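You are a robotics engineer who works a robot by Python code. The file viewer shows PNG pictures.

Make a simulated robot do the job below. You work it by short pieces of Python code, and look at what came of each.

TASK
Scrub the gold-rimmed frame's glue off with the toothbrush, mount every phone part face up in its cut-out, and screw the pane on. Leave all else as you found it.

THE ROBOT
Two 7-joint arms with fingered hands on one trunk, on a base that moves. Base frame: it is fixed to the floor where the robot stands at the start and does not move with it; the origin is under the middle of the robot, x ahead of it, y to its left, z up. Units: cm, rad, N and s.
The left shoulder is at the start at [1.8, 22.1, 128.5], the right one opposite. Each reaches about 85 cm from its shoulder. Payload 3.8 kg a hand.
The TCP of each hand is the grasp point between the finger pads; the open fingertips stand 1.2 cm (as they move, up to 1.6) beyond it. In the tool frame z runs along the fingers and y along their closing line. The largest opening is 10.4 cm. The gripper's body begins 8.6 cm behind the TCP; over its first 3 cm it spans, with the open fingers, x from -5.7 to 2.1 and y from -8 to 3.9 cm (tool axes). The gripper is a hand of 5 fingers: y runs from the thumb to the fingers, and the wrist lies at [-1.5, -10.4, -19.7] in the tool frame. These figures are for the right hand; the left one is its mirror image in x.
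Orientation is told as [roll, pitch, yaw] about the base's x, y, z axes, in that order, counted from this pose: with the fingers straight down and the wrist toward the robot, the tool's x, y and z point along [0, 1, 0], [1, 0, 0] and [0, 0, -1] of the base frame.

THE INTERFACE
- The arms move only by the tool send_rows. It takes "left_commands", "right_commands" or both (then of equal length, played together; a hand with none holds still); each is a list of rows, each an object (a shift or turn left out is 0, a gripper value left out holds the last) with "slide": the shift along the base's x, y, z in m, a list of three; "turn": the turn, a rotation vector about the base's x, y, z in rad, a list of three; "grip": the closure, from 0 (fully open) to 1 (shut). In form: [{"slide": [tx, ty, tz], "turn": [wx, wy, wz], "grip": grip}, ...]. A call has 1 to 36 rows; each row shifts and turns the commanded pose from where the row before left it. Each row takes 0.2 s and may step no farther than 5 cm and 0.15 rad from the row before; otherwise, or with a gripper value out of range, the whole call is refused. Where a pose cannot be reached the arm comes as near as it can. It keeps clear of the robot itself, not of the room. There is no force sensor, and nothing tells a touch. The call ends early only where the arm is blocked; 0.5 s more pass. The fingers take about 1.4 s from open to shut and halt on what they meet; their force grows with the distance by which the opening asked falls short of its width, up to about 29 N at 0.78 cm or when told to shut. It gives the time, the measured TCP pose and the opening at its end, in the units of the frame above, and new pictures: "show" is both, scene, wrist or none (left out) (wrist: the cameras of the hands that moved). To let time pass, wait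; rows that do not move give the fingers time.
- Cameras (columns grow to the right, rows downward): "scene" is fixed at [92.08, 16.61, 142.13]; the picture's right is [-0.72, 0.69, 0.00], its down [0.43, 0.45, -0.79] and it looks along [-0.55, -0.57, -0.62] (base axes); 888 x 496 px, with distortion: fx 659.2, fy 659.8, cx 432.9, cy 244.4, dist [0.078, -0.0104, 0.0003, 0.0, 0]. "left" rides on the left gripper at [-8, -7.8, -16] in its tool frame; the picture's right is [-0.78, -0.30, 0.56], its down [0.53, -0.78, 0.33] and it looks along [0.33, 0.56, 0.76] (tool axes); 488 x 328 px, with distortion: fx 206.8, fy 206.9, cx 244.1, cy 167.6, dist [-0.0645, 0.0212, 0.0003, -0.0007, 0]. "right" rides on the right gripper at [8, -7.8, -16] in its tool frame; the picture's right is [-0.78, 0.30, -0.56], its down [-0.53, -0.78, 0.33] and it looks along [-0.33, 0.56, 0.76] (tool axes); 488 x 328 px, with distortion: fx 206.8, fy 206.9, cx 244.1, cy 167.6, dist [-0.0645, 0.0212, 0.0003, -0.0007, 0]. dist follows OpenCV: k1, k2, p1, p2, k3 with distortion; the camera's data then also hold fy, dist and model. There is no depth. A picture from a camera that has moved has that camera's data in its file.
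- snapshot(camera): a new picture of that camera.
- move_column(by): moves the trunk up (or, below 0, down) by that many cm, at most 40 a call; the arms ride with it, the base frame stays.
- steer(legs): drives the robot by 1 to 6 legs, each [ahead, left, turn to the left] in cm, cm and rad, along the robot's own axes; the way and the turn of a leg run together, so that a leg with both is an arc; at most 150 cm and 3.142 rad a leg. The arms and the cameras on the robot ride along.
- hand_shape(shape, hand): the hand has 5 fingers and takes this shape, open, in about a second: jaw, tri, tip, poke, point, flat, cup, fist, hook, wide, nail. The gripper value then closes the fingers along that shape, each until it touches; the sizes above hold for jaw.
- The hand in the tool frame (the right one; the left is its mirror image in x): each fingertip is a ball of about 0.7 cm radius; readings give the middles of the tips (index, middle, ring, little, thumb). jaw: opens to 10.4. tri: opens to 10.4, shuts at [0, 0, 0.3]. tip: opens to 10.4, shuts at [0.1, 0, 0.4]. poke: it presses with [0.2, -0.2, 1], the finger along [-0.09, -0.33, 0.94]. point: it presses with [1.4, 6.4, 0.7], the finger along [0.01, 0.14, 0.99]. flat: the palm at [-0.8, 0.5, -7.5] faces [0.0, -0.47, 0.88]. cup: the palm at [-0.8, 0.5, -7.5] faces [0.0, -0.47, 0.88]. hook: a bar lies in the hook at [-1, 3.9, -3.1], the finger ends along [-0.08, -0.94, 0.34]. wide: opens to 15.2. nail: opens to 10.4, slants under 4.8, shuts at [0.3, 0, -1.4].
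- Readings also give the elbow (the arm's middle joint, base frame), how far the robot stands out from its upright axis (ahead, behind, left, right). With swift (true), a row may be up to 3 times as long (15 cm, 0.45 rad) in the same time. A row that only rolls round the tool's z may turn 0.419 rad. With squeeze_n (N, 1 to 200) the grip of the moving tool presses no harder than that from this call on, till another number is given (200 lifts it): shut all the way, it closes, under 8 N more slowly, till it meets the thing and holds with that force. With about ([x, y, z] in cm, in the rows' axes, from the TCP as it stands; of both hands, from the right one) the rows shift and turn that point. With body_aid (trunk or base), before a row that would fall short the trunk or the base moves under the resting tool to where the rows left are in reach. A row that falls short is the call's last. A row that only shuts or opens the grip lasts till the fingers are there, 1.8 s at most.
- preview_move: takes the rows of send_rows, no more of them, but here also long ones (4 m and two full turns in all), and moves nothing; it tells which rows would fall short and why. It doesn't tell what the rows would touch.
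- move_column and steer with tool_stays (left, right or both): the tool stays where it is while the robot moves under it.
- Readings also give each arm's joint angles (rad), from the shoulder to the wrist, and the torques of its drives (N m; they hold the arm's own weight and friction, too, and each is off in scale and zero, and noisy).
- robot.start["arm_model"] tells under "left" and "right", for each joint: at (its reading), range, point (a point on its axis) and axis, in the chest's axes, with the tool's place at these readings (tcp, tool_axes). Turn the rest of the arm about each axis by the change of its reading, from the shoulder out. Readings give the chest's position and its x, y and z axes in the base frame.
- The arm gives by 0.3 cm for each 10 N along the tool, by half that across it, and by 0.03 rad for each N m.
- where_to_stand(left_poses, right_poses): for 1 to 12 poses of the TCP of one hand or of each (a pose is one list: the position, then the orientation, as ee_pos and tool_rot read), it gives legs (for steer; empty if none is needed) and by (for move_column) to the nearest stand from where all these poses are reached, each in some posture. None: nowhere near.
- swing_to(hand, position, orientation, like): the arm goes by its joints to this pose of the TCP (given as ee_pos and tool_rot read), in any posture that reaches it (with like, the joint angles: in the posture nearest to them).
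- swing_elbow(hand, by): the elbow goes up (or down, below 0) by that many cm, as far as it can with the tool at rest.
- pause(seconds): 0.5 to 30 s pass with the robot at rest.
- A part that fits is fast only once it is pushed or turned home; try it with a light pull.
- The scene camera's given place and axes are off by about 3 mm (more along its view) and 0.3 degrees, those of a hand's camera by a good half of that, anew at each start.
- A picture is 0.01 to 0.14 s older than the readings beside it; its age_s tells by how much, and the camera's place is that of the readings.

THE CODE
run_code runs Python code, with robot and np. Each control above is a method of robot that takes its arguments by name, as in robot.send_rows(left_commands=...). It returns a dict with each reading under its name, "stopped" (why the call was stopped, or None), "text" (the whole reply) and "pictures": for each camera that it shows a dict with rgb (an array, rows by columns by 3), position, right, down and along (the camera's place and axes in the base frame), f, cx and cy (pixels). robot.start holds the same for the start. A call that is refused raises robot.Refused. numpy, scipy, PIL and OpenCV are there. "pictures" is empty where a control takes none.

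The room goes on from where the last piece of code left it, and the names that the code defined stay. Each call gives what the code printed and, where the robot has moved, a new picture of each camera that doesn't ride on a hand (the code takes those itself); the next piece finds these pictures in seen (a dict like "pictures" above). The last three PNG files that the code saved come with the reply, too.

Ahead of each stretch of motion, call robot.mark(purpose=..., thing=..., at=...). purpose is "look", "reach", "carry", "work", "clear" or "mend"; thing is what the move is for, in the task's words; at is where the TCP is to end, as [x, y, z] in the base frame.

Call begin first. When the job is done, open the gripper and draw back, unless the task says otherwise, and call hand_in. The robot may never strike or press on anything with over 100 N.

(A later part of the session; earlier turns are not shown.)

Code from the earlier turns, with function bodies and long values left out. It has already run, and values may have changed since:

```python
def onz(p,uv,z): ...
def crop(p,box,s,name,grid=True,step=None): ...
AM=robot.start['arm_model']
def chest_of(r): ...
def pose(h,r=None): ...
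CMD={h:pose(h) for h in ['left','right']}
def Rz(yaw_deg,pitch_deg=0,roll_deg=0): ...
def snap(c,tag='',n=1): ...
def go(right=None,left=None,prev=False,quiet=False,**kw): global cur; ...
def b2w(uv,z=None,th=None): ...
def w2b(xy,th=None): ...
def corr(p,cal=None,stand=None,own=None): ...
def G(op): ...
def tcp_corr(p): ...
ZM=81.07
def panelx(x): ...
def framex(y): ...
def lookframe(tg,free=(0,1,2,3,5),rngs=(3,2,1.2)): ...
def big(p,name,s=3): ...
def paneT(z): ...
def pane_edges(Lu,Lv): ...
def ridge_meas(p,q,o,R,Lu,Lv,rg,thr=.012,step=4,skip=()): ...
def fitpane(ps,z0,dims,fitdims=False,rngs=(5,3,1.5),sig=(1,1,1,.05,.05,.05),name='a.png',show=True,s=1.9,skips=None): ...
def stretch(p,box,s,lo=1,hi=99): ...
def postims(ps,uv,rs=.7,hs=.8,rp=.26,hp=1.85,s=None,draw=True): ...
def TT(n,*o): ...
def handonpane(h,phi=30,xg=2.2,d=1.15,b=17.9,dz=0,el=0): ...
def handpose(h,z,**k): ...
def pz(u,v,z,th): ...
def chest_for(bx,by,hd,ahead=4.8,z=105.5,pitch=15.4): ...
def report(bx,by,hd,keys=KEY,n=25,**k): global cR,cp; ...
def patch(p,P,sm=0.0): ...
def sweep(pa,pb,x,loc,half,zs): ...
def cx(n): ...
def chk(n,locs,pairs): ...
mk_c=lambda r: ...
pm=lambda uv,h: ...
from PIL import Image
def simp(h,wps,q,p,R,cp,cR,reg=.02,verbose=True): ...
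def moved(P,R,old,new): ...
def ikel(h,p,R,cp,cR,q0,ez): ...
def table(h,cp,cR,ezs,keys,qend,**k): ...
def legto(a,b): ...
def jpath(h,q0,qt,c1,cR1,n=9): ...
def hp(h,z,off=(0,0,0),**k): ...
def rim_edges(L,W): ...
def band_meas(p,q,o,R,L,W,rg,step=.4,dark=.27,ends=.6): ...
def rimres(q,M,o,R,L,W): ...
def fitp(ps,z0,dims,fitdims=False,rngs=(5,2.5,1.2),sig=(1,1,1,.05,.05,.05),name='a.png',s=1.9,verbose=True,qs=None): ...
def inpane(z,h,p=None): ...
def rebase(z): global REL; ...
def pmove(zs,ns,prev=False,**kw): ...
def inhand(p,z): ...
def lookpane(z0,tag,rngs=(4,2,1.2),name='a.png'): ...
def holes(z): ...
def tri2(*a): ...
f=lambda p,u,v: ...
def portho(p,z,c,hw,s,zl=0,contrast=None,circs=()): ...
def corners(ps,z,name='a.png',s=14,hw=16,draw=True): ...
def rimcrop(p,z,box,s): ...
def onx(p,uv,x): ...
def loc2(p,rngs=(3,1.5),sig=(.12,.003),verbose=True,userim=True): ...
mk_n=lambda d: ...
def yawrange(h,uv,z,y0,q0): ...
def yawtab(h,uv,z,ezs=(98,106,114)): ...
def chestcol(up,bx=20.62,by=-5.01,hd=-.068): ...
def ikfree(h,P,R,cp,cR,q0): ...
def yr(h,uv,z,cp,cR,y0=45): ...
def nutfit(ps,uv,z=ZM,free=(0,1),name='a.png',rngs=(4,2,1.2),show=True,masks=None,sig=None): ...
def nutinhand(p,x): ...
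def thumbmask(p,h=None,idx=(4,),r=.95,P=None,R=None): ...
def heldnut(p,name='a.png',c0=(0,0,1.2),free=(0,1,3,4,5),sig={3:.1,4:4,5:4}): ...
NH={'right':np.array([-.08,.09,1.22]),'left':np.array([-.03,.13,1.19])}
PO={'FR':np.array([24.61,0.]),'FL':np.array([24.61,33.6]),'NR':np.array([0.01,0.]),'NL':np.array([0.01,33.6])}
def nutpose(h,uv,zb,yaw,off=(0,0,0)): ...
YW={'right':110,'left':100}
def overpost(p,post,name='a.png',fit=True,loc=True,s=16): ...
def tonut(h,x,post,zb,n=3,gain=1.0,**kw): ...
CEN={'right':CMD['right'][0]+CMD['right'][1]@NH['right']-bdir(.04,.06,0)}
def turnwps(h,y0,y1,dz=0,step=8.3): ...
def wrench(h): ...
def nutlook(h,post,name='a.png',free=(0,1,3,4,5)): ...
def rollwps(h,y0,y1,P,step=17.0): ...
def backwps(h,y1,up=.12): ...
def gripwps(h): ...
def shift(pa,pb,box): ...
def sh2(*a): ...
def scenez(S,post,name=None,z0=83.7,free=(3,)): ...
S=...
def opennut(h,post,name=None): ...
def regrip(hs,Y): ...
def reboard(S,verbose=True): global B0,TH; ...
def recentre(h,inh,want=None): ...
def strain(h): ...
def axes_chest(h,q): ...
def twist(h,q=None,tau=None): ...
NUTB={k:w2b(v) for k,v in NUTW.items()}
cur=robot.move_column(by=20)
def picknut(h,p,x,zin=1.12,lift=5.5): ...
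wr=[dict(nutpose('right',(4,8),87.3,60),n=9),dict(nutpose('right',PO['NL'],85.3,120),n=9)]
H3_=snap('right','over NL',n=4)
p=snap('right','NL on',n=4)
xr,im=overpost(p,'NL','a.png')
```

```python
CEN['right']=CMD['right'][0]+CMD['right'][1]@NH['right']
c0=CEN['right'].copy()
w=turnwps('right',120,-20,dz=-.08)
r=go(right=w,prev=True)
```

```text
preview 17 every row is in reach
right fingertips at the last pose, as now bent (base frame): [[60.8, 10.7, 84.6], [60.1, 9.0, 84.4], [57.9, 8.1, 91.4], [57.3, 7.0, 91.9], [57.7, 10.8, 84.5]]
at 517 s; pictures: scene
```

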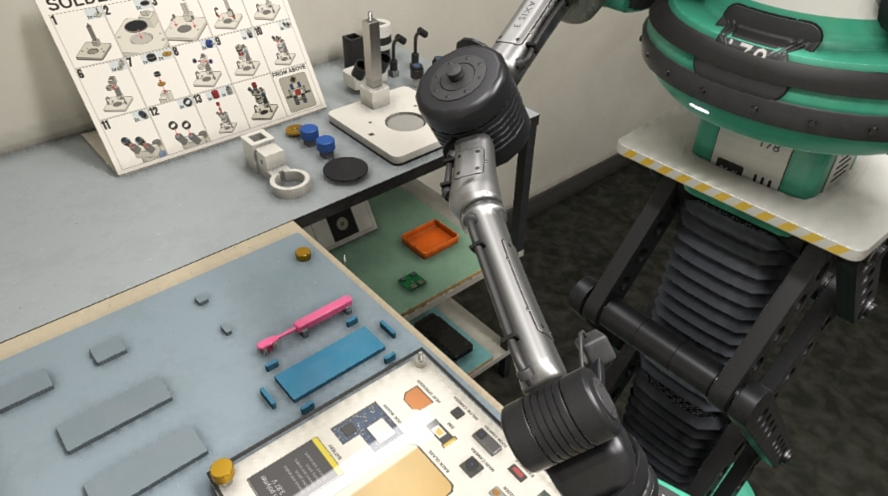

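```python
go(right=w)
xr,p=nutlook('right','NL')
print(twist('right'),strain('right'))
```

```text
right t 520.4 pos [59.32 10.23 84.89] err [ 0.18 -0.04  0.37] rpy [  0.4  -0.3 -20.2] open 1.49 elbow [41.62, -19.81, 106.27] q [0.826, -0.209, -1.501, 1.318, 0.122, -1.7, 1.728] chest [19.02, -4.95, 126.1]
loc right 91 84 res 0.19 0.07 [-0.16  0.12 -0.03] [0.05 0.02 0.82]
fit [ 0.04  33.589  0.    83.76  -0.158  1.224  1.17   2.12 ] res [(24, 0.09)]
  in hand [-0.13 -0.04  1.18] axis in tool deg [-0.8 -1.4]
  off [ 0.03 -0.01] tcp z 84.94 ([9.17, -7.98, 5.54, 5.3, -0.65, 0.33, 0.02], [[0.94, 1.29, 0.31], [-1.0, 1.27, 0.37], [0.08, -1.68, 0.27]])
(-0.1, [-0.59, 0.35, -0.24]) {'dy': np.float64(0.02), 'thx': np.float64(0.08), 'tau': 0.02, 'open': 1.49, 'err': [0.18, -0.04, 0.37]}
at 520 s; pictures: scene, a.png
```

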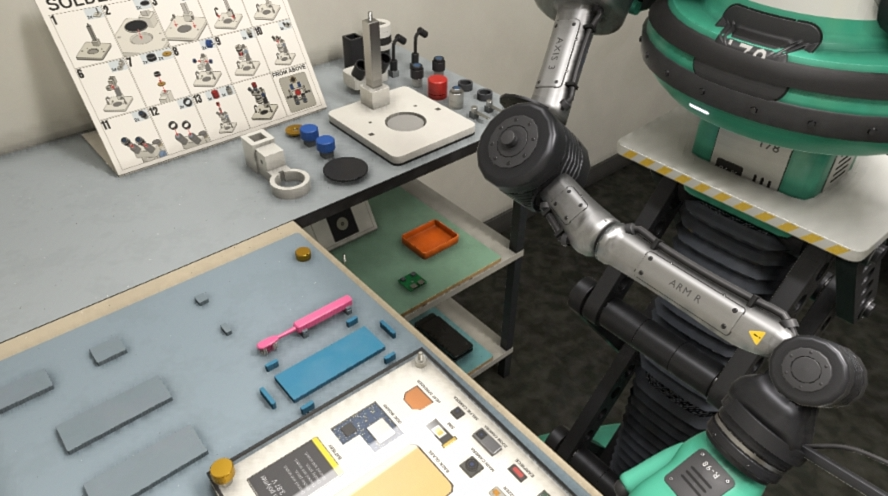

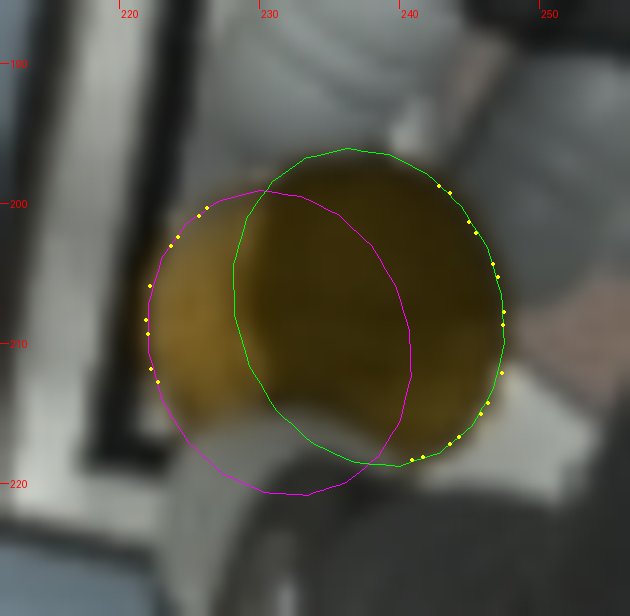

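```python
print(CMD, b2w(NUTB['B'],ZM), b2w(PO['NL'],83.7))
Pr=CMD['right'][0].copy()
hB=nutpose('right',NUTB['B'],ZM,10,off=(0,0,2.9))
print(hB['p'])
wr=[dict(p=Pr+[0,0,.15],n=2,g0=G(2.0),g=G(3.7)),dict(p=Pr+[0,0,4],n=2),dict(p=Pr+[-1,-12,8],R=Rz(-12),n=4),dict(p=hB['p']+[0,6,7],R=Rz(10),n=11),dict(p=hB['p']+[0,0,2.5],n=3),dict(p=hB['p'],n=2)]
Pl=CMD['left'][0].copy()
hL=nutpose('left',PO['NL'],83.76,55,off=(0,0,2.5))
wl=[dict(n=9),dict(p=hL['p']+[2,2,5],R=Rz(48),n=10),dict(p=hL['p']+[0,0,2],R=Rz(55),n=3),dict(p=hL['p'],n=2)]
r=go(right=wr,left=wl,prev=True)
```

```text
{'left': (array([72.607, 24.327, 98.   ]), array([[ 0.423,  0.906,  0.   ],
       [ 0.906, -0.423,  0.   ],
       [ 0.   ,  0.   , -1.   ]])), 'right': (array([59.136, 10.27 , 84.521]), array([[ 0.342,  0.94 ,  0.   ],
       [ 0.94 , -0.342,  0.   ],
       [ 0.   ,  0.   , -1.   ]]))} [ 53.505 -51.191  81.07 ] [59.198 10.146 83.7  ]
[ 53.466 -51.198  85.17 ]
preview 24 every row is in reach
left fingertips at the last pose, as now bent (base frame): [[61.1, 11.7, 87.2], [59.8, 12.6, 87.3], [56.5, 10.9, 93.2], [55.5, 11.5, 93.8], [57.5, 7.9, 87.3]]
right fingertips at the last pose, as now bent (base frame): [[54.7, -50.0, 85.2], [54.9, -51.9, 85.1], [53.6, -53.7, 92.1], [53.7, -54.9, 92.6], [52.0, -51.4, 85.2]]
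at 520 s; pictures: scene
```

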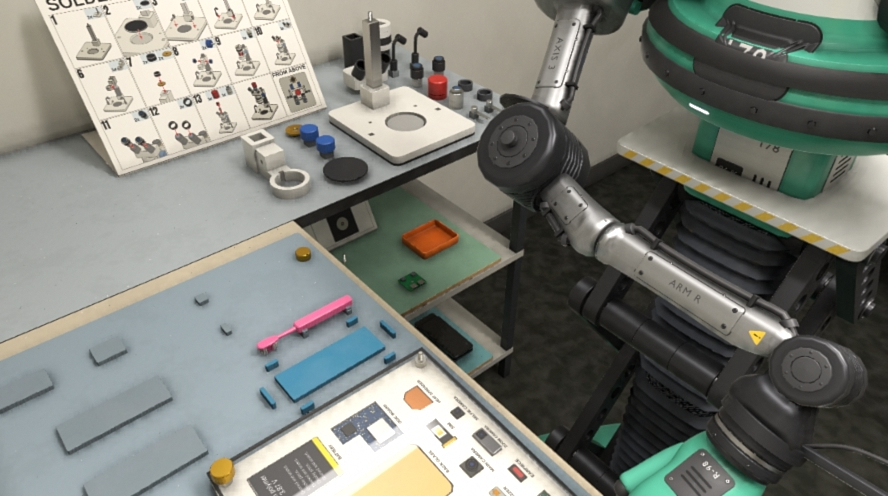

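```python
q,out=simp('right',wr,np.array(cur['right_joint angles']),*CMD['right'],*chest_of(cur))
ql,outl=simp('left',wl,np.array(cur['left_joint angles']),*CMD['left'],*chest_of(cur))
Pn=b2w(PO['NL'],84.7)
ql2,_=simp('left',[dict(p=Pn,R=Rz(y)) for y in (55,0,-50,-100,-150,-205,-150,-100,-50,0,55)],ql,hL['p'],hL['R'],*chest_of(cur))
print(AM['left']['range'], NUTB)
```

```text
right [-0.1 33.7] 84.7 [ 0.82 -0.21 -1.5   1.31  0.13 -1.7   1.72] e 0.00 margin 0.19 elbow [ 42. -20. 106.] wrist [-11.  35.] 104
right [-0.1 33.7] 88.5 [ 0.86 -0.21 -1.46  1.39  0.15 -1.78  1.69] e 0.00 margin 0.20 elbow [ 43. -20. 107.] wrist [-11.  35.] 108
right [ 0.1 21.7] 92.5 [ 0.89  0.25 -1.4   1.96  0.24 -1.83  1.55] e 0.00 margin 0.17 elbow [ 43. -33. 107.] wrist [-10.  21.] 112
right [ -0.4 -22. ] 92.2 [ 0.71  1.83 -1.25  2.2   1.05 -0.38  0.5 ] e 0.00 margin 0.09 elbow [ 17. -56. 130.] wrist [-10. -26.] 112
right [  0.2 -28. ] 87.7 [ 0.62  1.77 -1.28  1.96  1.41 -0.22  0.06] e 0.00 margin 0.43 elbow [ 19. -56. 129.] wrist [ -9. -32.] 107
right [  0.2 -28. ] 85.2 [ 0.6   1.71 -1.31  1.91  1.31 -0.19  0.13] e 0.00 margin 0.61 elbow [ 19. -57. 127.] wrist [ -9. -32.] 105
left [12. 49.] 98.0 [ 1.16  1.37 -1.31  1.85  1.35 -0.78  0.15] e 0.00 margin 0.67 elbow [ 34.  44. 123.] wrist [ 3. 54.] 118
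left [ 1.7 35.7] 92.4 [ 0.97  0.89 -1.36  2.2   0.52 -1.9   2.08] e 0.00 margin 0.10 elbow [ 43.  37. 114.] wrist [-6. 28.] 112
left [-0.1 33.5] 89.4 [ 0.9   0.78 -1.39  2.14  0.48 -1.99  2.24] e 0.00 margin 0.02 elbow [ 43.  34. 111.] wrist [-7. 25.] 109
left [-0.1 33.5] 87.4 [ 0.88  0.77 -1.42  2.1   0.45 -1.95  2.25] e 0.00 margin 0.06 elbow [ 43.  34. 111.] wrist [-7. 25.] 107
left [ 0.  33.6] 84.7 [ 0.85  0.76 -1.45  2.04  0.41 -1.89  2.26] e 0.00 margin 0.12 elbow [ 43.  34. 110.] wrist [-6. 25.] 104
left [ 0.  33.6] 84.7 [ 0.97  1.11 -1.65  2.23  0.23 -1.17  1.56] e 0.00 margin 0.20 elbow [ 39.  41. 116.] wrist [-11.  34.] 104
left [ 0.  33.6] 84.7 [ 1.25  1.24 -1.88  2.09  0.85 -0.47  0.38] e 0.00 margin 0.29 elbow [ 37.  43. 121.] wrist [-6. 42.] 104
left [ 0.  33.6] 84.7 [ 1.26  1.08 -1.77  1.78  1.98 -0.81 -1.32] e 0.00 margin 0.46 elbow [ 41.  40. 120.] wrist [ 2. 44.] 104
left [ 0.  33.6] 84.7 [ 1.3   0.8  -1.76  1.5   2.01 -1.35 -1.99] e 0.00 margin 0.65 elbow [ 47.  34. 118.] wrist [ 9. 38.] 104
left [ 0.  33.6] 84.7 [ 1.39  0.56 -1.89  1.47  1.76 -1.67 -2.6 ] e 0.00 margin 0.34 elbow [ 51.  28. 119.] wrist [ 9. 29.] 104
left [ 0.  33.6] 84.7 [ 1.31  0.8  -1.77  1.5   2.02 -1.35 -1.99] e 0.00 margin 0.36 elbow [ 47.  34. 119.] wrist [ 9. 38.] 104
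left [ 0.  33.6] 84.7 [ 1.27  1.08 -1.78  1.78  1.99 -0.8  -1.32] e 0.00 margin 0.73 elbow [ 41.  40. 120.] wrist [ 2. 44.] 104
left [ 0.  33.6] 84.7 [ 1.13  1.25 -1.74  2.09  0.87 -0.49  0.33] e 0.00 margin 0.42 elbow [ 37.  43. 120.] wrist [-6. 42.] 104
left [ 0.  33.6] 84.7 [ 0.86  1.11 -1.53  2.23  0.22 -1.18  1.52] e 0.00 margin 0.28 elbow [ 38.  41. 115.] wrist [-11.  34.] 104
left [ 0.  33.6] 84.7 [ 0.75  0.75 -1.34  2.04  0.34 -1.91  2.2 ] e 0.00 margin 0.10 elbow [ 41.  33. 109.] wrist [-6. 25.] 104
[[-1.15192, 2.96706], [-0.40143, 2.56563], [-2.56563, 2.56563], [0.03491, 2.51327], [-2.86234, 2.86234], [-2.00713, 2.00713], [-3.00197, 3.00197]] {'A': array([  7.642, -19.679]), 'D': array([30.293, 15.441]), 'C': array([ 30.335, -30.557]), 'B': array([  0.216, -28.   ])}
at 520 s; pictures: none, as the robot has not moved
```

```python
hL=nutpose('left',PO['NL'],83.76,50,off=(0,0,2.3))
wl=[dict(n=9),dict(p=hL['p']+[2,2,5],R=Rz(43),n=10),dict(p=hL['p']+[0,0,2],R=Rz(50),n=3),dict(p=hL['p'],n=2)]
robot.mark(purpose='reach',thing='last cap nut (right hand) and near left cap nut (left hand)',at=[float(v) for v in np.round(hB['p'],1)])
go(right=wr,left=wl)
YW['left']=50;YW['right']=10
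pl=snap('left','NL hover',n=4);pr=snap('right','B hover',n=4)
loc2(pl)
xl=nutfit([pl],PO['NL'],83.76,free=(0,1,3),show=True,name='a.png',rngs=(3,2,1),masks={0:thumbmask(pl,r=.8)});print(nutinhand(pl,xl))
Image.fromarray(pr['rgb']).resize((976,656),Image.BICUBIC).save('b.png')
```

```text
right t 526.7 pos [ 53.5  -51.33  85.51] err [ 0.03 -0.13  0.34] rpy [ 0.2 -0.5 10. ] open 3.63 elbow [18.95, -56.51, 127.06] q [0.794, 1.707, -1.484, 1.908, 1.347, -0.202, 0.079] chest [18.94, -5.07, 126.32]
left t 526.7 pos [59.   10.12 87.4 ] err [-0.12  0.04  0.15] rpy [-0.1  0.1 50.1] open 3.73 elbow [42.52, 34.75, 111.47] q [0.881, 0.808, -1.443, 2.124, 0.417, -1.885, 2.196] chest [18.94, -5.07, 126.32]
loc left 138 97 res 0.09 0.08 [ 0.13 -0.11  0.13] [0.18 0.1  0.  ]
fit [ 0.021 33.583  0.    83.848  0.     0.     1.17   2.12 ] res [(32, 0.09)]
[0.01 0.2  3.56]
at 527 s; pictures: scene, a.png, b.png
```

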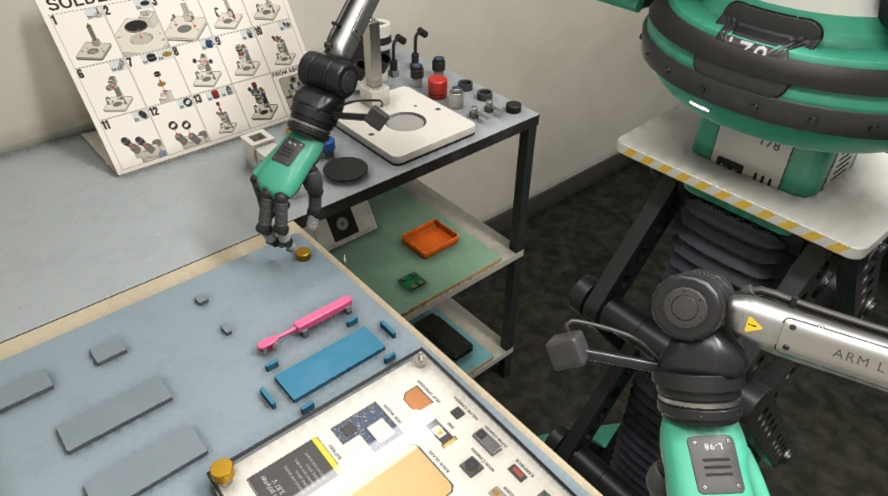

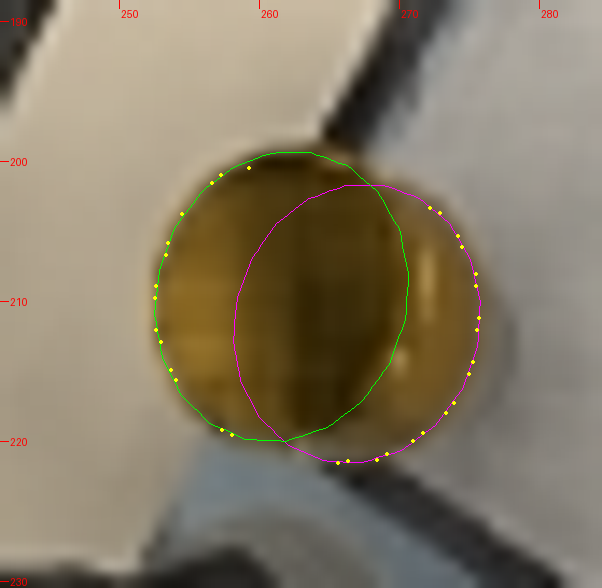

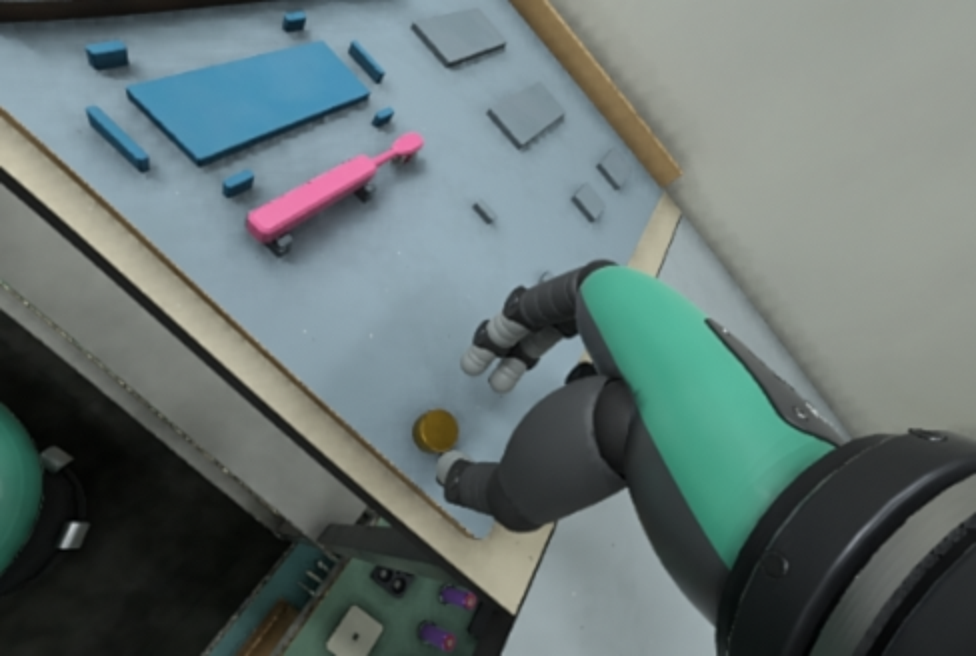

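```python
q=corr(pr)
c=onz(q,np.array([[217.8,215.2]]),ZM+.6) if False else None
```

```text
at 527 s; pictures: none, as the robot has not moved
```

```python
c=onz(corr(pr),np.array([[217.8,215.2]]),ZM+.6);print(c,w2b(c))
xB=nutfit([pr],w2b(c),ZM,free=(0,1),name='a.png',masks={0:thumbmask(pr,r=.8)});print(nutinhand(pr,xB))
xB2=nutfit([pr],w2b(c),ZM,free=(0,1,3),name='b.png',masks={0:thumbmask(pr,r=.8)});print(nutinhand(pr,xB2))
S=seen['scene'];print(w2b(onz(corr(S),np.array([[303,254]]),ZM+.6)))
```

```text
[ 53.562 -51.384  81.67 ] [  0.291 -28.187]
fit [  0.257 -28.152   0.     81.07    0.      0.      1.17    2.12 ] res [(20, 0.08)]
[-0.04 -0.2   4.53]
fit [  0.311 -28.188   0.     80.959   0.      0.      1.17    2.12 ] res [(29, 0.11)]
[-0.09 -0.16  4.65]
Traceback (most recent call last):
  File "code361", line 4, in <module>
    S=seen['scene'];print(w2b(onz(corr(S),np.array([[303,254]]),ZM+.6)))
                                  ~~~~^^^
  File "code13", line 32, in corr
    cal=CAL[p['cam']] if cal is None else cal
            ~^^^^^^^
KeyError: 'cam'
at 527 s; pictures: a.png, b.png
```

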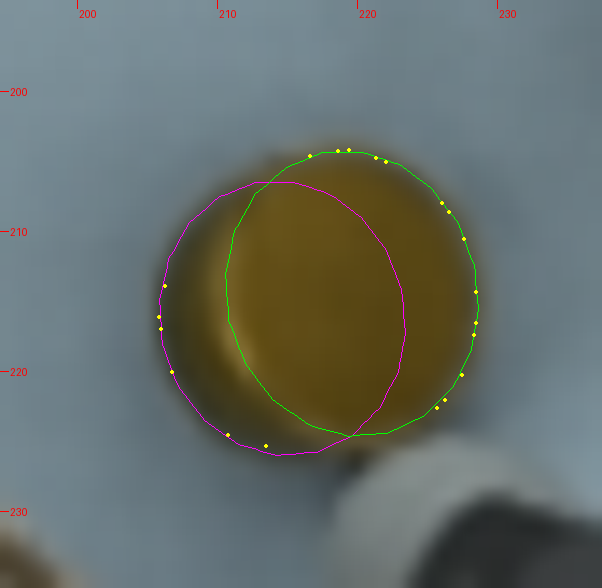

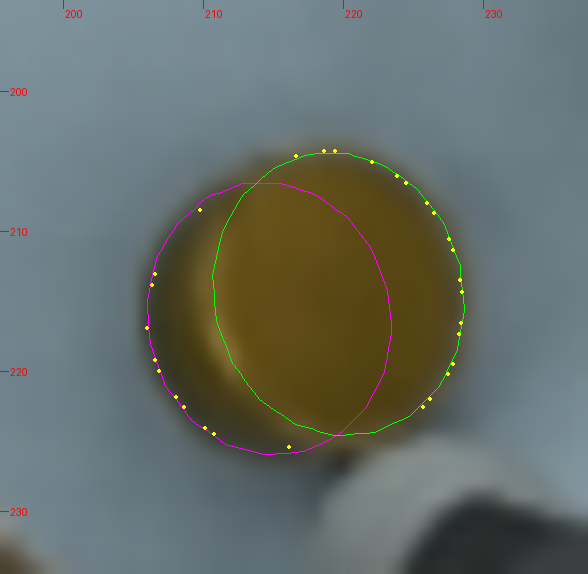

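```python
P,R=tcp_corr(pr);dR=R@(R.T@(b2w(xB[:2],xB[3])-P)-[-.03,.03,1.12]);P0=CMD['right'][0].copy()
NH['left']=np.array([-.02,.08,1.1])
P,R=tcp_corr(pl);dL=R@(R.T@(b2w(PO['NL'],83.83)-P)-NH['left']);P1=CMD['left'][0].copy()
print(dR,dL)
go(right=[dict(p=P0+dR*[1,1,.55],n=2),dict(p=P0+dR,n=3,g0=G(3.7),g=G(3.0))],left=[dict(p=P1+dL*[1,1,.5],n=2),dict(p=P1+dL,n=3,g0=G(3.7),g=G(3.0))])
go(right=[dict(g=1.0,n=1)],left=[dict(g=1.0,n=1)],squeeze_n=10)
print(pose('right')[0][2]-ZM,cur['right_fingertips'],cur['left_fingertips'])
CEN['left']=CMD['left'][0]+CMD['left'][1]@NH['left']
xl,p=nutlook('left','NL')
print(twist('left'),strain('left'))
p=snap('right','B gripped',n=4);x=heldnut(p,'b.png',NH['right'],free=(0,1,3))
```

```text
[-0.204 -0.031 -3.416] [ 0.048  0.129 -2.474]
right t 528.3 pos [ 53.34 -51.23  82.23] err [ 0.08 -0.    0.48] rpy [ 0.3 -0.3  9.9] open 2.94 elbow [20.27, -56.7, 124.93] q [0.77, 1.634, -1.525, 1.836, 1.213, -0.143, 0.192] chest [18.99, -5.02, 126.2]
left t 528.3 pos [58.95 10.34 84.88] err [-0.22  0.13  0.1 ] rpy [-0.1  0.1 50.1] open 3.16 elbow [42.31, 34.71, 110.92] q [0.873, 0.801, -1.489, 2.079, 0.391, -1.833, 2.218] chest [18.99, -5.02, 126.2]
right t 529.5 pos [ 53.55 -51.28  82.22] err [ 0.29 -0.05  0.47] rpy [ 0.2 -0.7 10. ] open 2.16 elbow [20.27, -56.7, 124.93] q [0.77, 1.634, -1.524, 1.834, 1.213, -0.138, 0.192] chest [19.1, -4.99, 126.21]
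left t 529.5 pos [59.08 10.31 84.71] err [-0.09  0.1  -0.07] rpy [-0.2  0.1 50.1] open 1.4 elbow [42.55, 34.54, 111.05] q [0.873, 0.801, -1.489, 2.079, 0.391, -1.831, 2.218] chest [19.1, -4.99, 126.21]
1.1500000000000057 [[0.84, 2.09, 0.4], [-0.84, 1.12, 0.43], [-2.48, -0.65, -5.6], [-3.59, -0.83, -6.22], [0.01, -2.27, 0.27]] [[-0.87, 1.4, 0.56], [0.86, 1.18, 0.42], [2.55, -0.63, -5.67], [3.68, -0.83, -6.35], [-0.05, -1.72, 0.34]]
loc left 148 69 res 0.09 0.05 [ 0.03 -0.03  0.18] [0.11 0.06 0.02]
fit [ 0.047 33.544  0.    83.891  0.625 -1.344  1.17   2.12 ] res [(22, 0.05)]
  in hand [-0.26 -0.04  1.08] axis in tool deg [-0.6  1.3]
  off [ 0.04 -0.06] tcp z 84.97 ([8.18, 0.15, 5.5, 5.52, -0.4, -0.09, 0.03], [[-0.87, 1.4, 0.56], [0.86, 1.18, 0.42], [-0.05, -1.72, 0.34]])
(0.026, [-0.38, -0.16, 0.08]) {'dy': np.float64(0.22), 'thx': np.float64(-0.05), 'tau': 0.03, 'open': 1.4, 'err': [-0.09, 0.1, -0.07]}
fit [  0.474 -27.951   0.     81.095   0.      0.      1.17    2.12 ] res [(4, 0.08)]
  in hand [ 0.01 -0.    1.2 ] axis in tool deg [-0.1 -0.8]
at 529 s; pictures: scene, a.png, b.png
```

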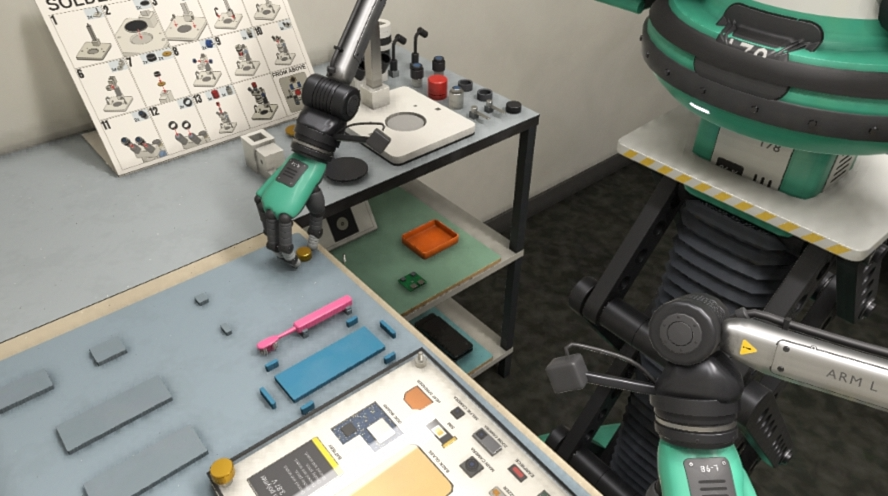

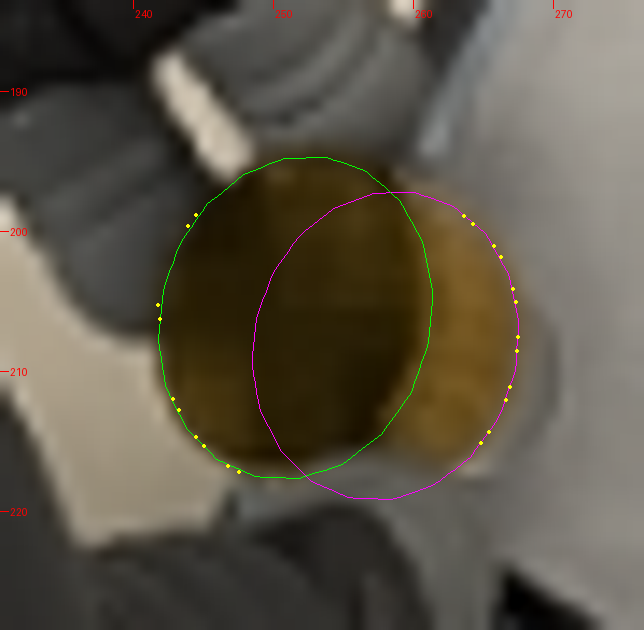

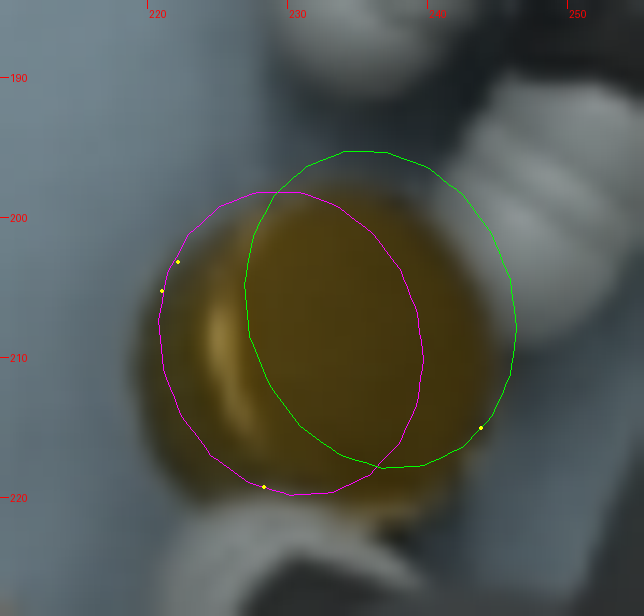

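```python
p=snap('right','B gripped',n=4)
x=nutfit([p],xB[:2],ZM,free=(0,1,3),name='a.png',masks={0:thumbmask(p,r=.8)});print(nutinhand(p,x))
r=robot.snapshot(camera='right');print(r['text'])
crop(p,(195,165,275,245),10,'b.png')
```

```text
fit [  0.198 -28.058   0.     80.97    0.      0.      1.17    2.12 ] res [(22, 0.07)]
[-0.02 -0.3   1.32]
taken
at 529 s; pictures: a.png, b.png
```

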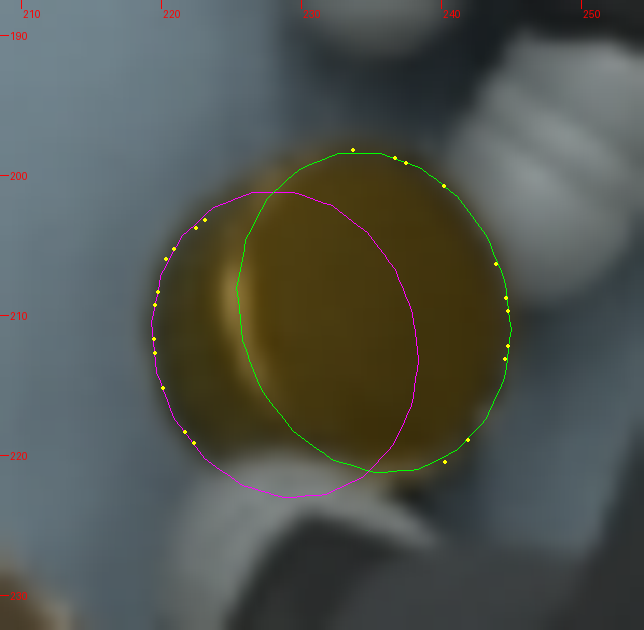

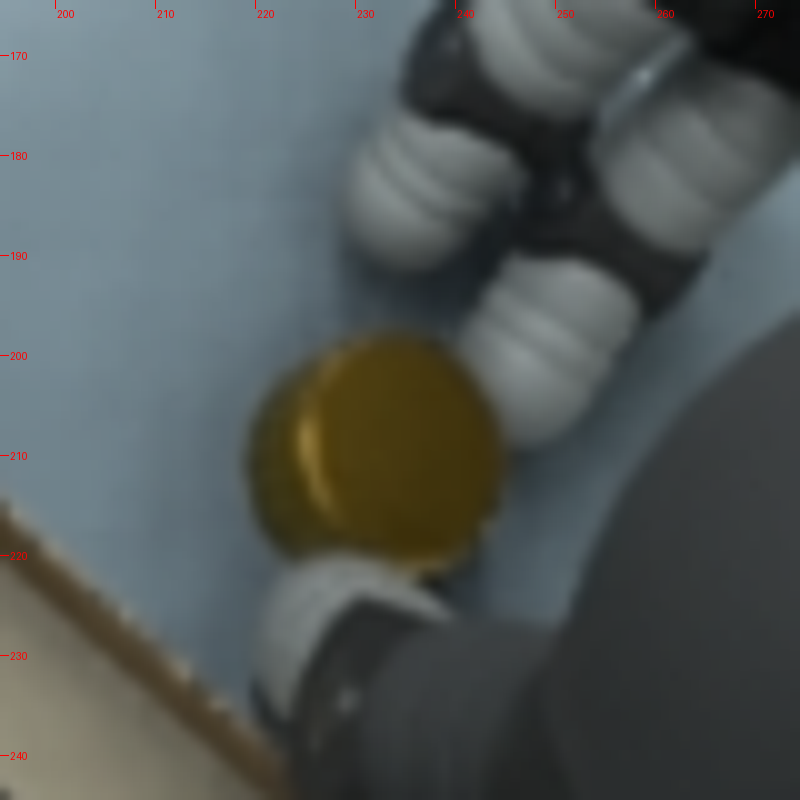

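```python
R=CMD['right'][1]
go(right=[dict(p=CMD['right'][0]+R@[0,-.15,0]+[0,0,.22],n=1,g=1.0),dict(g=1.0,n=2)])
print(pose('right')[0][2]-ZM,cur['right_fingertips'])
p=snap('right','B gripped',n=4)
x=nutfit([p],xB[:2],ZM,free=(0,1,3),name='a.png',masks={0:thumbmask(p,r=.8)});print(nutinhand(p,x))
crop(p,(195,165,275,245),10,'b.png')
```

```text
right t 530.6 pos [ 53.19 -51.27  82.31] err [ 0.08 -0.01  0.34] rpy [ 0.3 -0.4 10. ] open 1.75 elbow [20.06, -56.85, 125.29] q [0.766, 1.641, -1.525, 1.84, 1.225, -0.14, 0.18] chest [18.98, -4.97, 126.16]
1.240000000000009 [[0.83, 1.56, 0.37], [-1.0, 0.93, 0.37], [-2.55, -0.66, -6.32], [-3.63, -0.67, -6.87], [0.06, -1.97, 0.21]]
fit [  0.234 -28.204   0.     81.083   0.      0.      1.17    2.12 ] res [(14, 0.07)]
[-0.15  0.18  1.15]
at 531 s; pictures: scene, a.png, b.png
```

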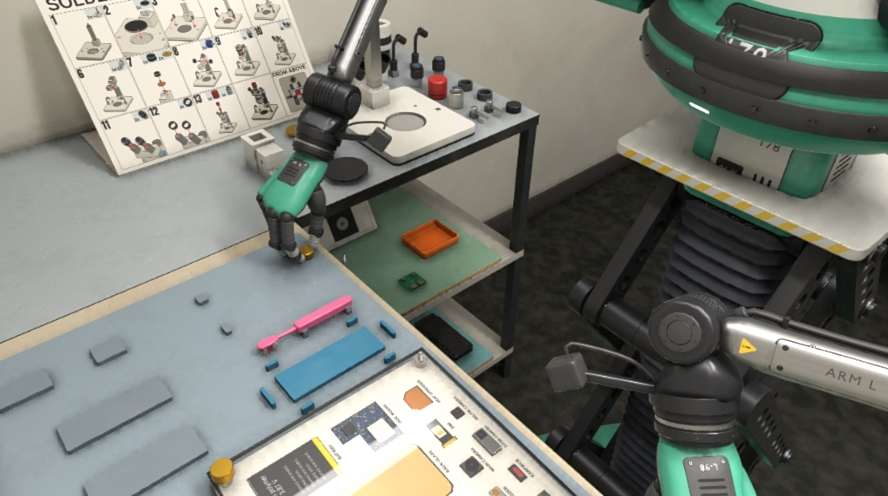

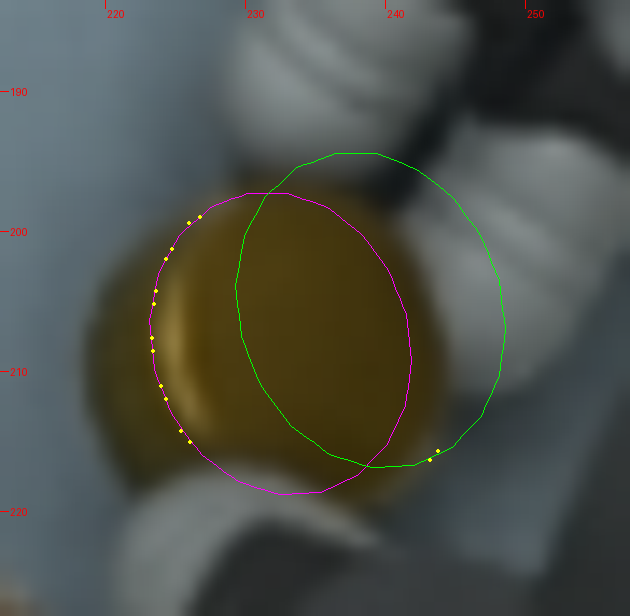

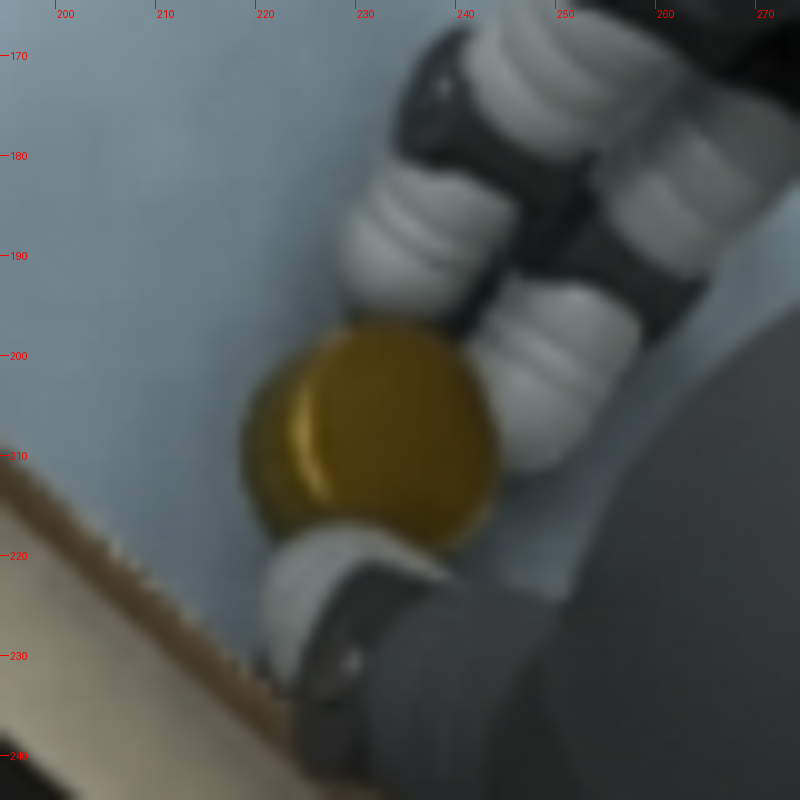

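```python
CEN['left']=CEN['left']+CMD['left'][1]@np.array([-.13,-.04,0])
wl=turnwps('left',50,-210,dz=-.07)
r=go(left=wl,prev=True)
if 'every row' in r['text']:
    robot.mark(purpose='work',thing='cap nut on the near left post',at=[float(v) for v in np.round(CEN['left']+[0,0,1.1],1)])
    go(left=wl,right=[dict(n=3),dict(p=CMD['right'][0]+[0,0,1.0],n=3)])
    xl,p=nutlook('left','NL')
    print(twist('left'),strain('left'))
    print(cur['right_fingertips'])
    p=snap('right','B lifted',n=4);xr=heldnut(p,'b.png',[.15,-.15,1.3],free=(0,1,3,4,5))
```

```text
preview 32 every row is in reach
left fingertips at the last pose, as now bent (base frame): [[58.5, 11.7, 84.4], [57.7, 10.0, 84.4], [58.5, 7.7, 91.3], [57.9, 6.7, 91.8], [60.6, 9.4, 84.6]]
right t 537.6 pos [ 53.3  -51.27  83.21] err [ 0.19 -0.01  0.24] rpy [ 0.3 -0.4 10. ] open 1.58 elbow [19.57, -56.65, 126.08] q [0.768, 1.669, -1.503, 1.868, 1.281, -0.159, 0.133] chest [19.09, -5.05, 126.06]
left t 537.6 pos [59.27 10.08 84.85] err [-0.1  -0.01  0.14] rpy [ -0.1   0.2 150.2] open 1.31 elbow [51.47, 27.36, 120.04] q [1.438, 0.546, -1.957, 1.492, 1.766, -1.649, -2.653] chest [19.09, -5.05, 126.06]
loc left 87 16 res 0.06 0.06 [ 0.03 -0.06  0.15] [-0.03 -0.03  0.01]
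fit [ 0.071 33.623  0.    83.83   3.507  0.425  1.17   2.12 ] res [(25, 0.09)]
  in hand [-0.17 -0.01  1.11] axis in tool deg [-3.  2.]
  off [0.06 0.02] tcp z 84.94 ([15.02, -0.49, 7.08, -0.12, 0.18, -0.46, 0.08], [[-0.91, 1.36, 0.46], [0.93, 1.2, 0.38], [-0.07, -1.6, 0.34]])
(-0.043, [-0.49, -0.09, -0.03]) {'dy': np.float64(0.16), 'thx': np.float64(-0.07), 'tau': 0.08, 'open': 1.31, 'err': [-0.1, -0.01, 0.14]}
[[0.83, 1.56, 0.37], [-0.84, 0.88, 0.46], [-2.55, -0.5, -6.27], [-3.6, -0.55, -7.01], [0.03, -1.99, 0.34]]
fit [ -0.253 -28.226   0.     82.004  -1.006   1.108   1.17    2.12 ] res [(24, 0.12)]
  in hand [ 0.14 -0.37  1.3 ] axis in tool deg [-1.  -1.8]
at 538 s; pictures: scene, a.png, b.png
```

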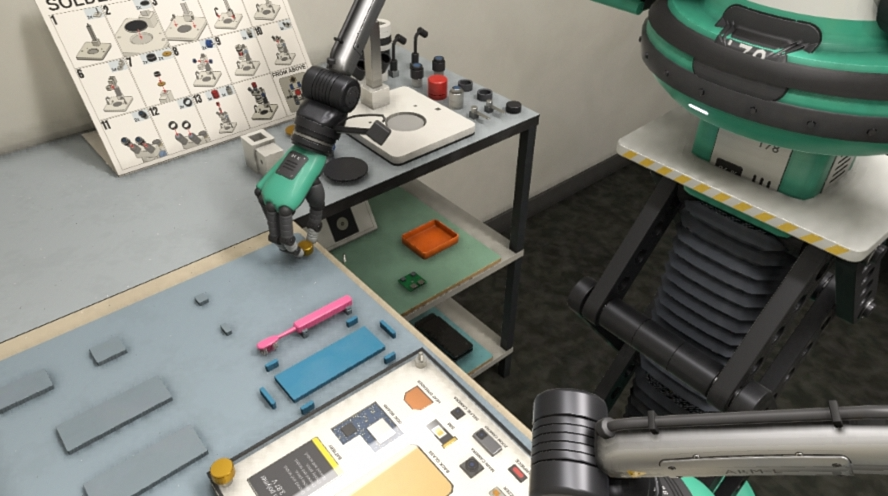

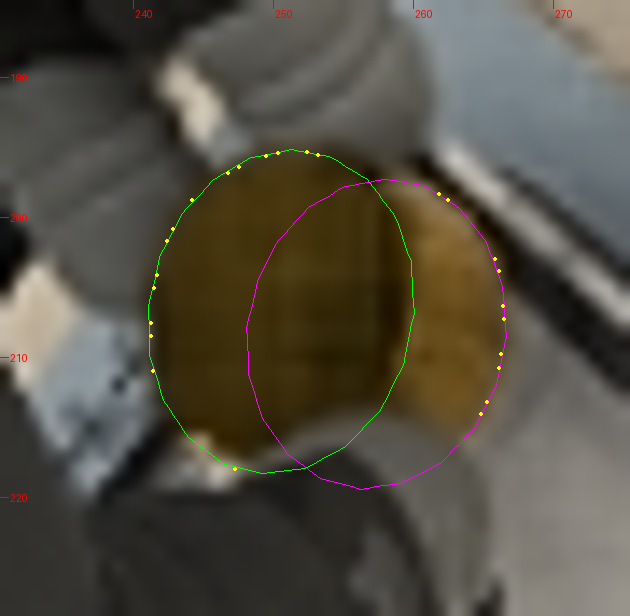

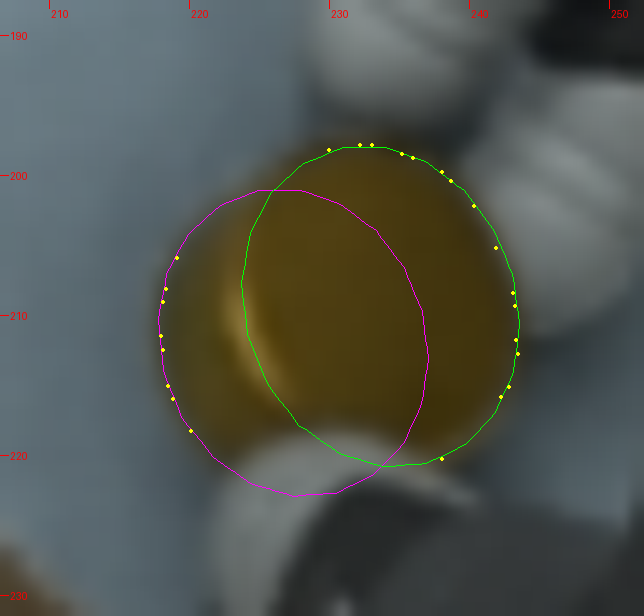

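```python
P0=CMD['right'][0].copy();R=CMD['right'][1]
Pd=P0+[0,0,-.98]
wr=[dict(p=Pd,n=3),dict(n=1),dict(p=Pd,n=3,g0=G(1.8),g=G(3.3)),dict(n=1),dict(p=Pd+R@[.14,-.38,0],n=2)]
wl=backwps('left',50)
robot.mark(purpose='mend',thing='last cap nut',at=[float(v) for v in np.round(Pd,1)])
go(right=wr,left=wl)
pr=snap('right','B open',n=4)
xB=nutfit([pr],xr[:2],ZM,free=(0,1),name='b.png',masks={0:thumbmask(pr,r=.8)});print(nutinhand(pr,xB),cur['right_fingertips'])
xl,pl=opennut('left','NL','a.png')
```

```text
right t 543.7 pos [ 52.77 -51.21  82.28] err [ 0.05 -0.03  0.29] rpy [ 0.3 -0.4 10. ] open 3.34 elbow [19.87, -56.7, 125.3] q [0.766, 1.656, -1.529, 1.859, 1.187, -0.134, 0.218] chest [19.08, -5.05, 126.06]
left t 543.7 pos [58.93 10.21 84.79] err [-0.31  0.11  0.08] rpy [-0.1  0.2 50.1] open 2.38 elbow [42.82, 34.33, 111.59] q [0.899, 0.798, -1.51, 2.079, 0.412, -1.833, 2.232] chest [19.08, -5.05, 126.06]
fit [ -0.336 -27.962   0.     81.07    0.      0.      1.17    2.12 ] res [(19, 0.09)]
[0.1  0.09 1.25] [[0.9, 2.31, 0.32], [-0.79, 2.41, 0.39], [-2.55, -0.74, -5.63], [-3.72, -0.84, -6.24], [-0.05, -2.48, 0.3]]
loc left 149 74 res 0.11 0.06 [ 0.02 -0.03  0.2 ] [0.13 0.08 0.01]
fit [ 0.01  33.6    0.    83.723  0.     0.     1.17   2.12 ] res [(14, 0.09)]
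  in hand [-0.07  0.21  1.31] ([8.72, 0.47, 5.18, 4.36, -0.54, -0.15, 0.01], [[-0.95, 1.92, 0.37], [0.85, 1.87, 0.49], [-0.08, -2.02, 0.25]])
at 544 s; pictures: scene, b.png, a.png
```

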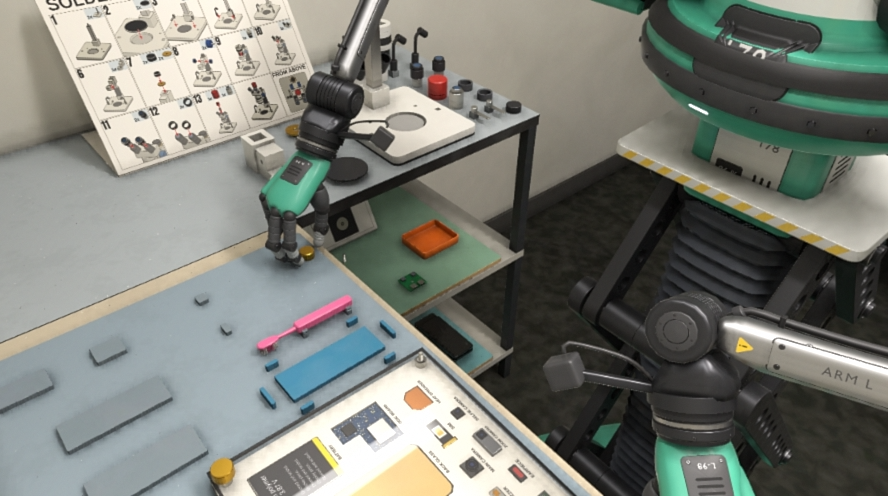

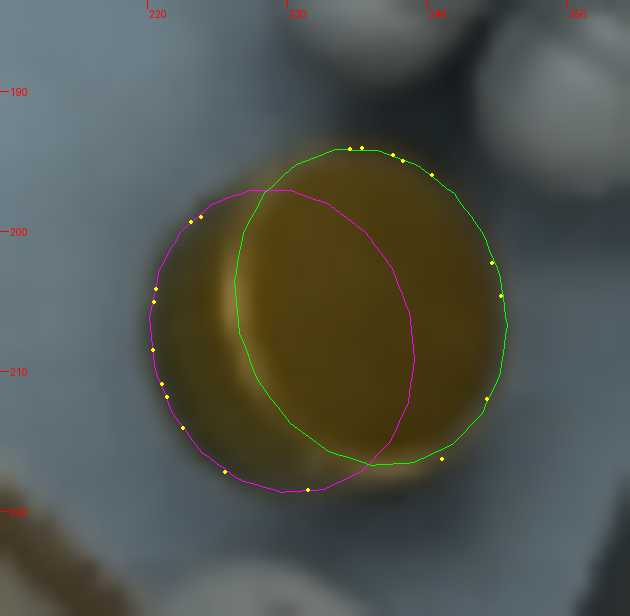

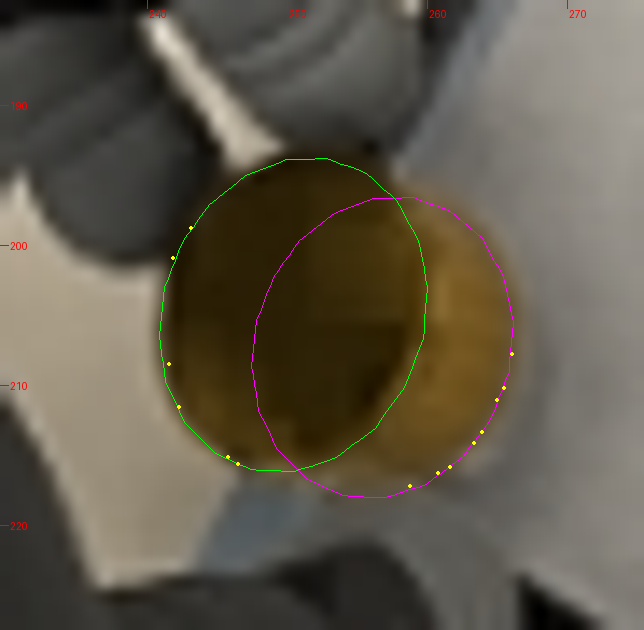

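```python
R=CMD['right'][1]
CEN['left']=CEN['left']+CMD['left'][1]@np.array([0,.04,.13])
robot.mark(purpose='reach',thing='cap nuts',at=[float(v) for v in np.round(CMD['right'][0],1)])
go(right=[dict(p=CMD['right'][0]+R@[.08,.04,0],n=1,g=G(2.8)),dict(g=1.0,n=1)],left=gripwps('left'),squeeze_n=10)
print(pose('right')[0][2]-ZM,cur['right_fingertips'],cur['left_fingertips'])
pr=snap('right','B gripped',n=4);xr=heldnut(pr,'b.png',[0,0.05,1.25],free=(0,1,3))
print(twist('left'),strain('left'))
```

```text
right t 545.2 pos [ 52.78 -51.21  82.28] err [ 0.04 -0.11  0.29] rpy [ 0.3 -0.4 10. ] open 1.83 elbow [19.87, -56.7, 125.3] q [0.766, 1.656, -1.529, 1.859, 1.187, -0.134, 0.218] chest [19.09, -5.04, 126.06]
left t 545.2 pos [59.1  10.29 84.83] err [-0.17  0.16  0.25] rpy [-0.1  0.2 50.1] open 1.51 elbow [42.72, 34.32, 111.22] q [0.897, 0.798, -1.511, 2.075, 0.408, -1.831, 2.232] chest [19.09, -5.04, 126.06]
1.210000000000008 [[0.91, 1.37, 0.34], [-0.77, 1.09, 0.41], [-2.45, -0.7, -5.54], [-3.57, -0.93, -6.24], [-0.04, -2.12, 0.28]] [[-0.78, 1.61, 0.35], [0.82, 1.47, 0.42], [2.46, -0.6, -6.34], [3.53, -0.74, -6.82], [-0.04, -1.5, 0.38]]
fit [ -0.626 -28.119   0.     81.077   0.      0.      1.17    2.12 ] res [(18, 0.1)]
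  in hand [ 0.03 -0.24  1.24] axis in tool deg [-0.3 -0.5]
(0.096, [-0.37, -0.13, 0.14]) {'dy': np.float64(0.14), 'thx': np.float64(-0.04), 'tau': -0.03, 'open': 1.51, 'err': [-0.17, 0.16, 0.25]}
at 545 s; pictures: scene, b.png
```

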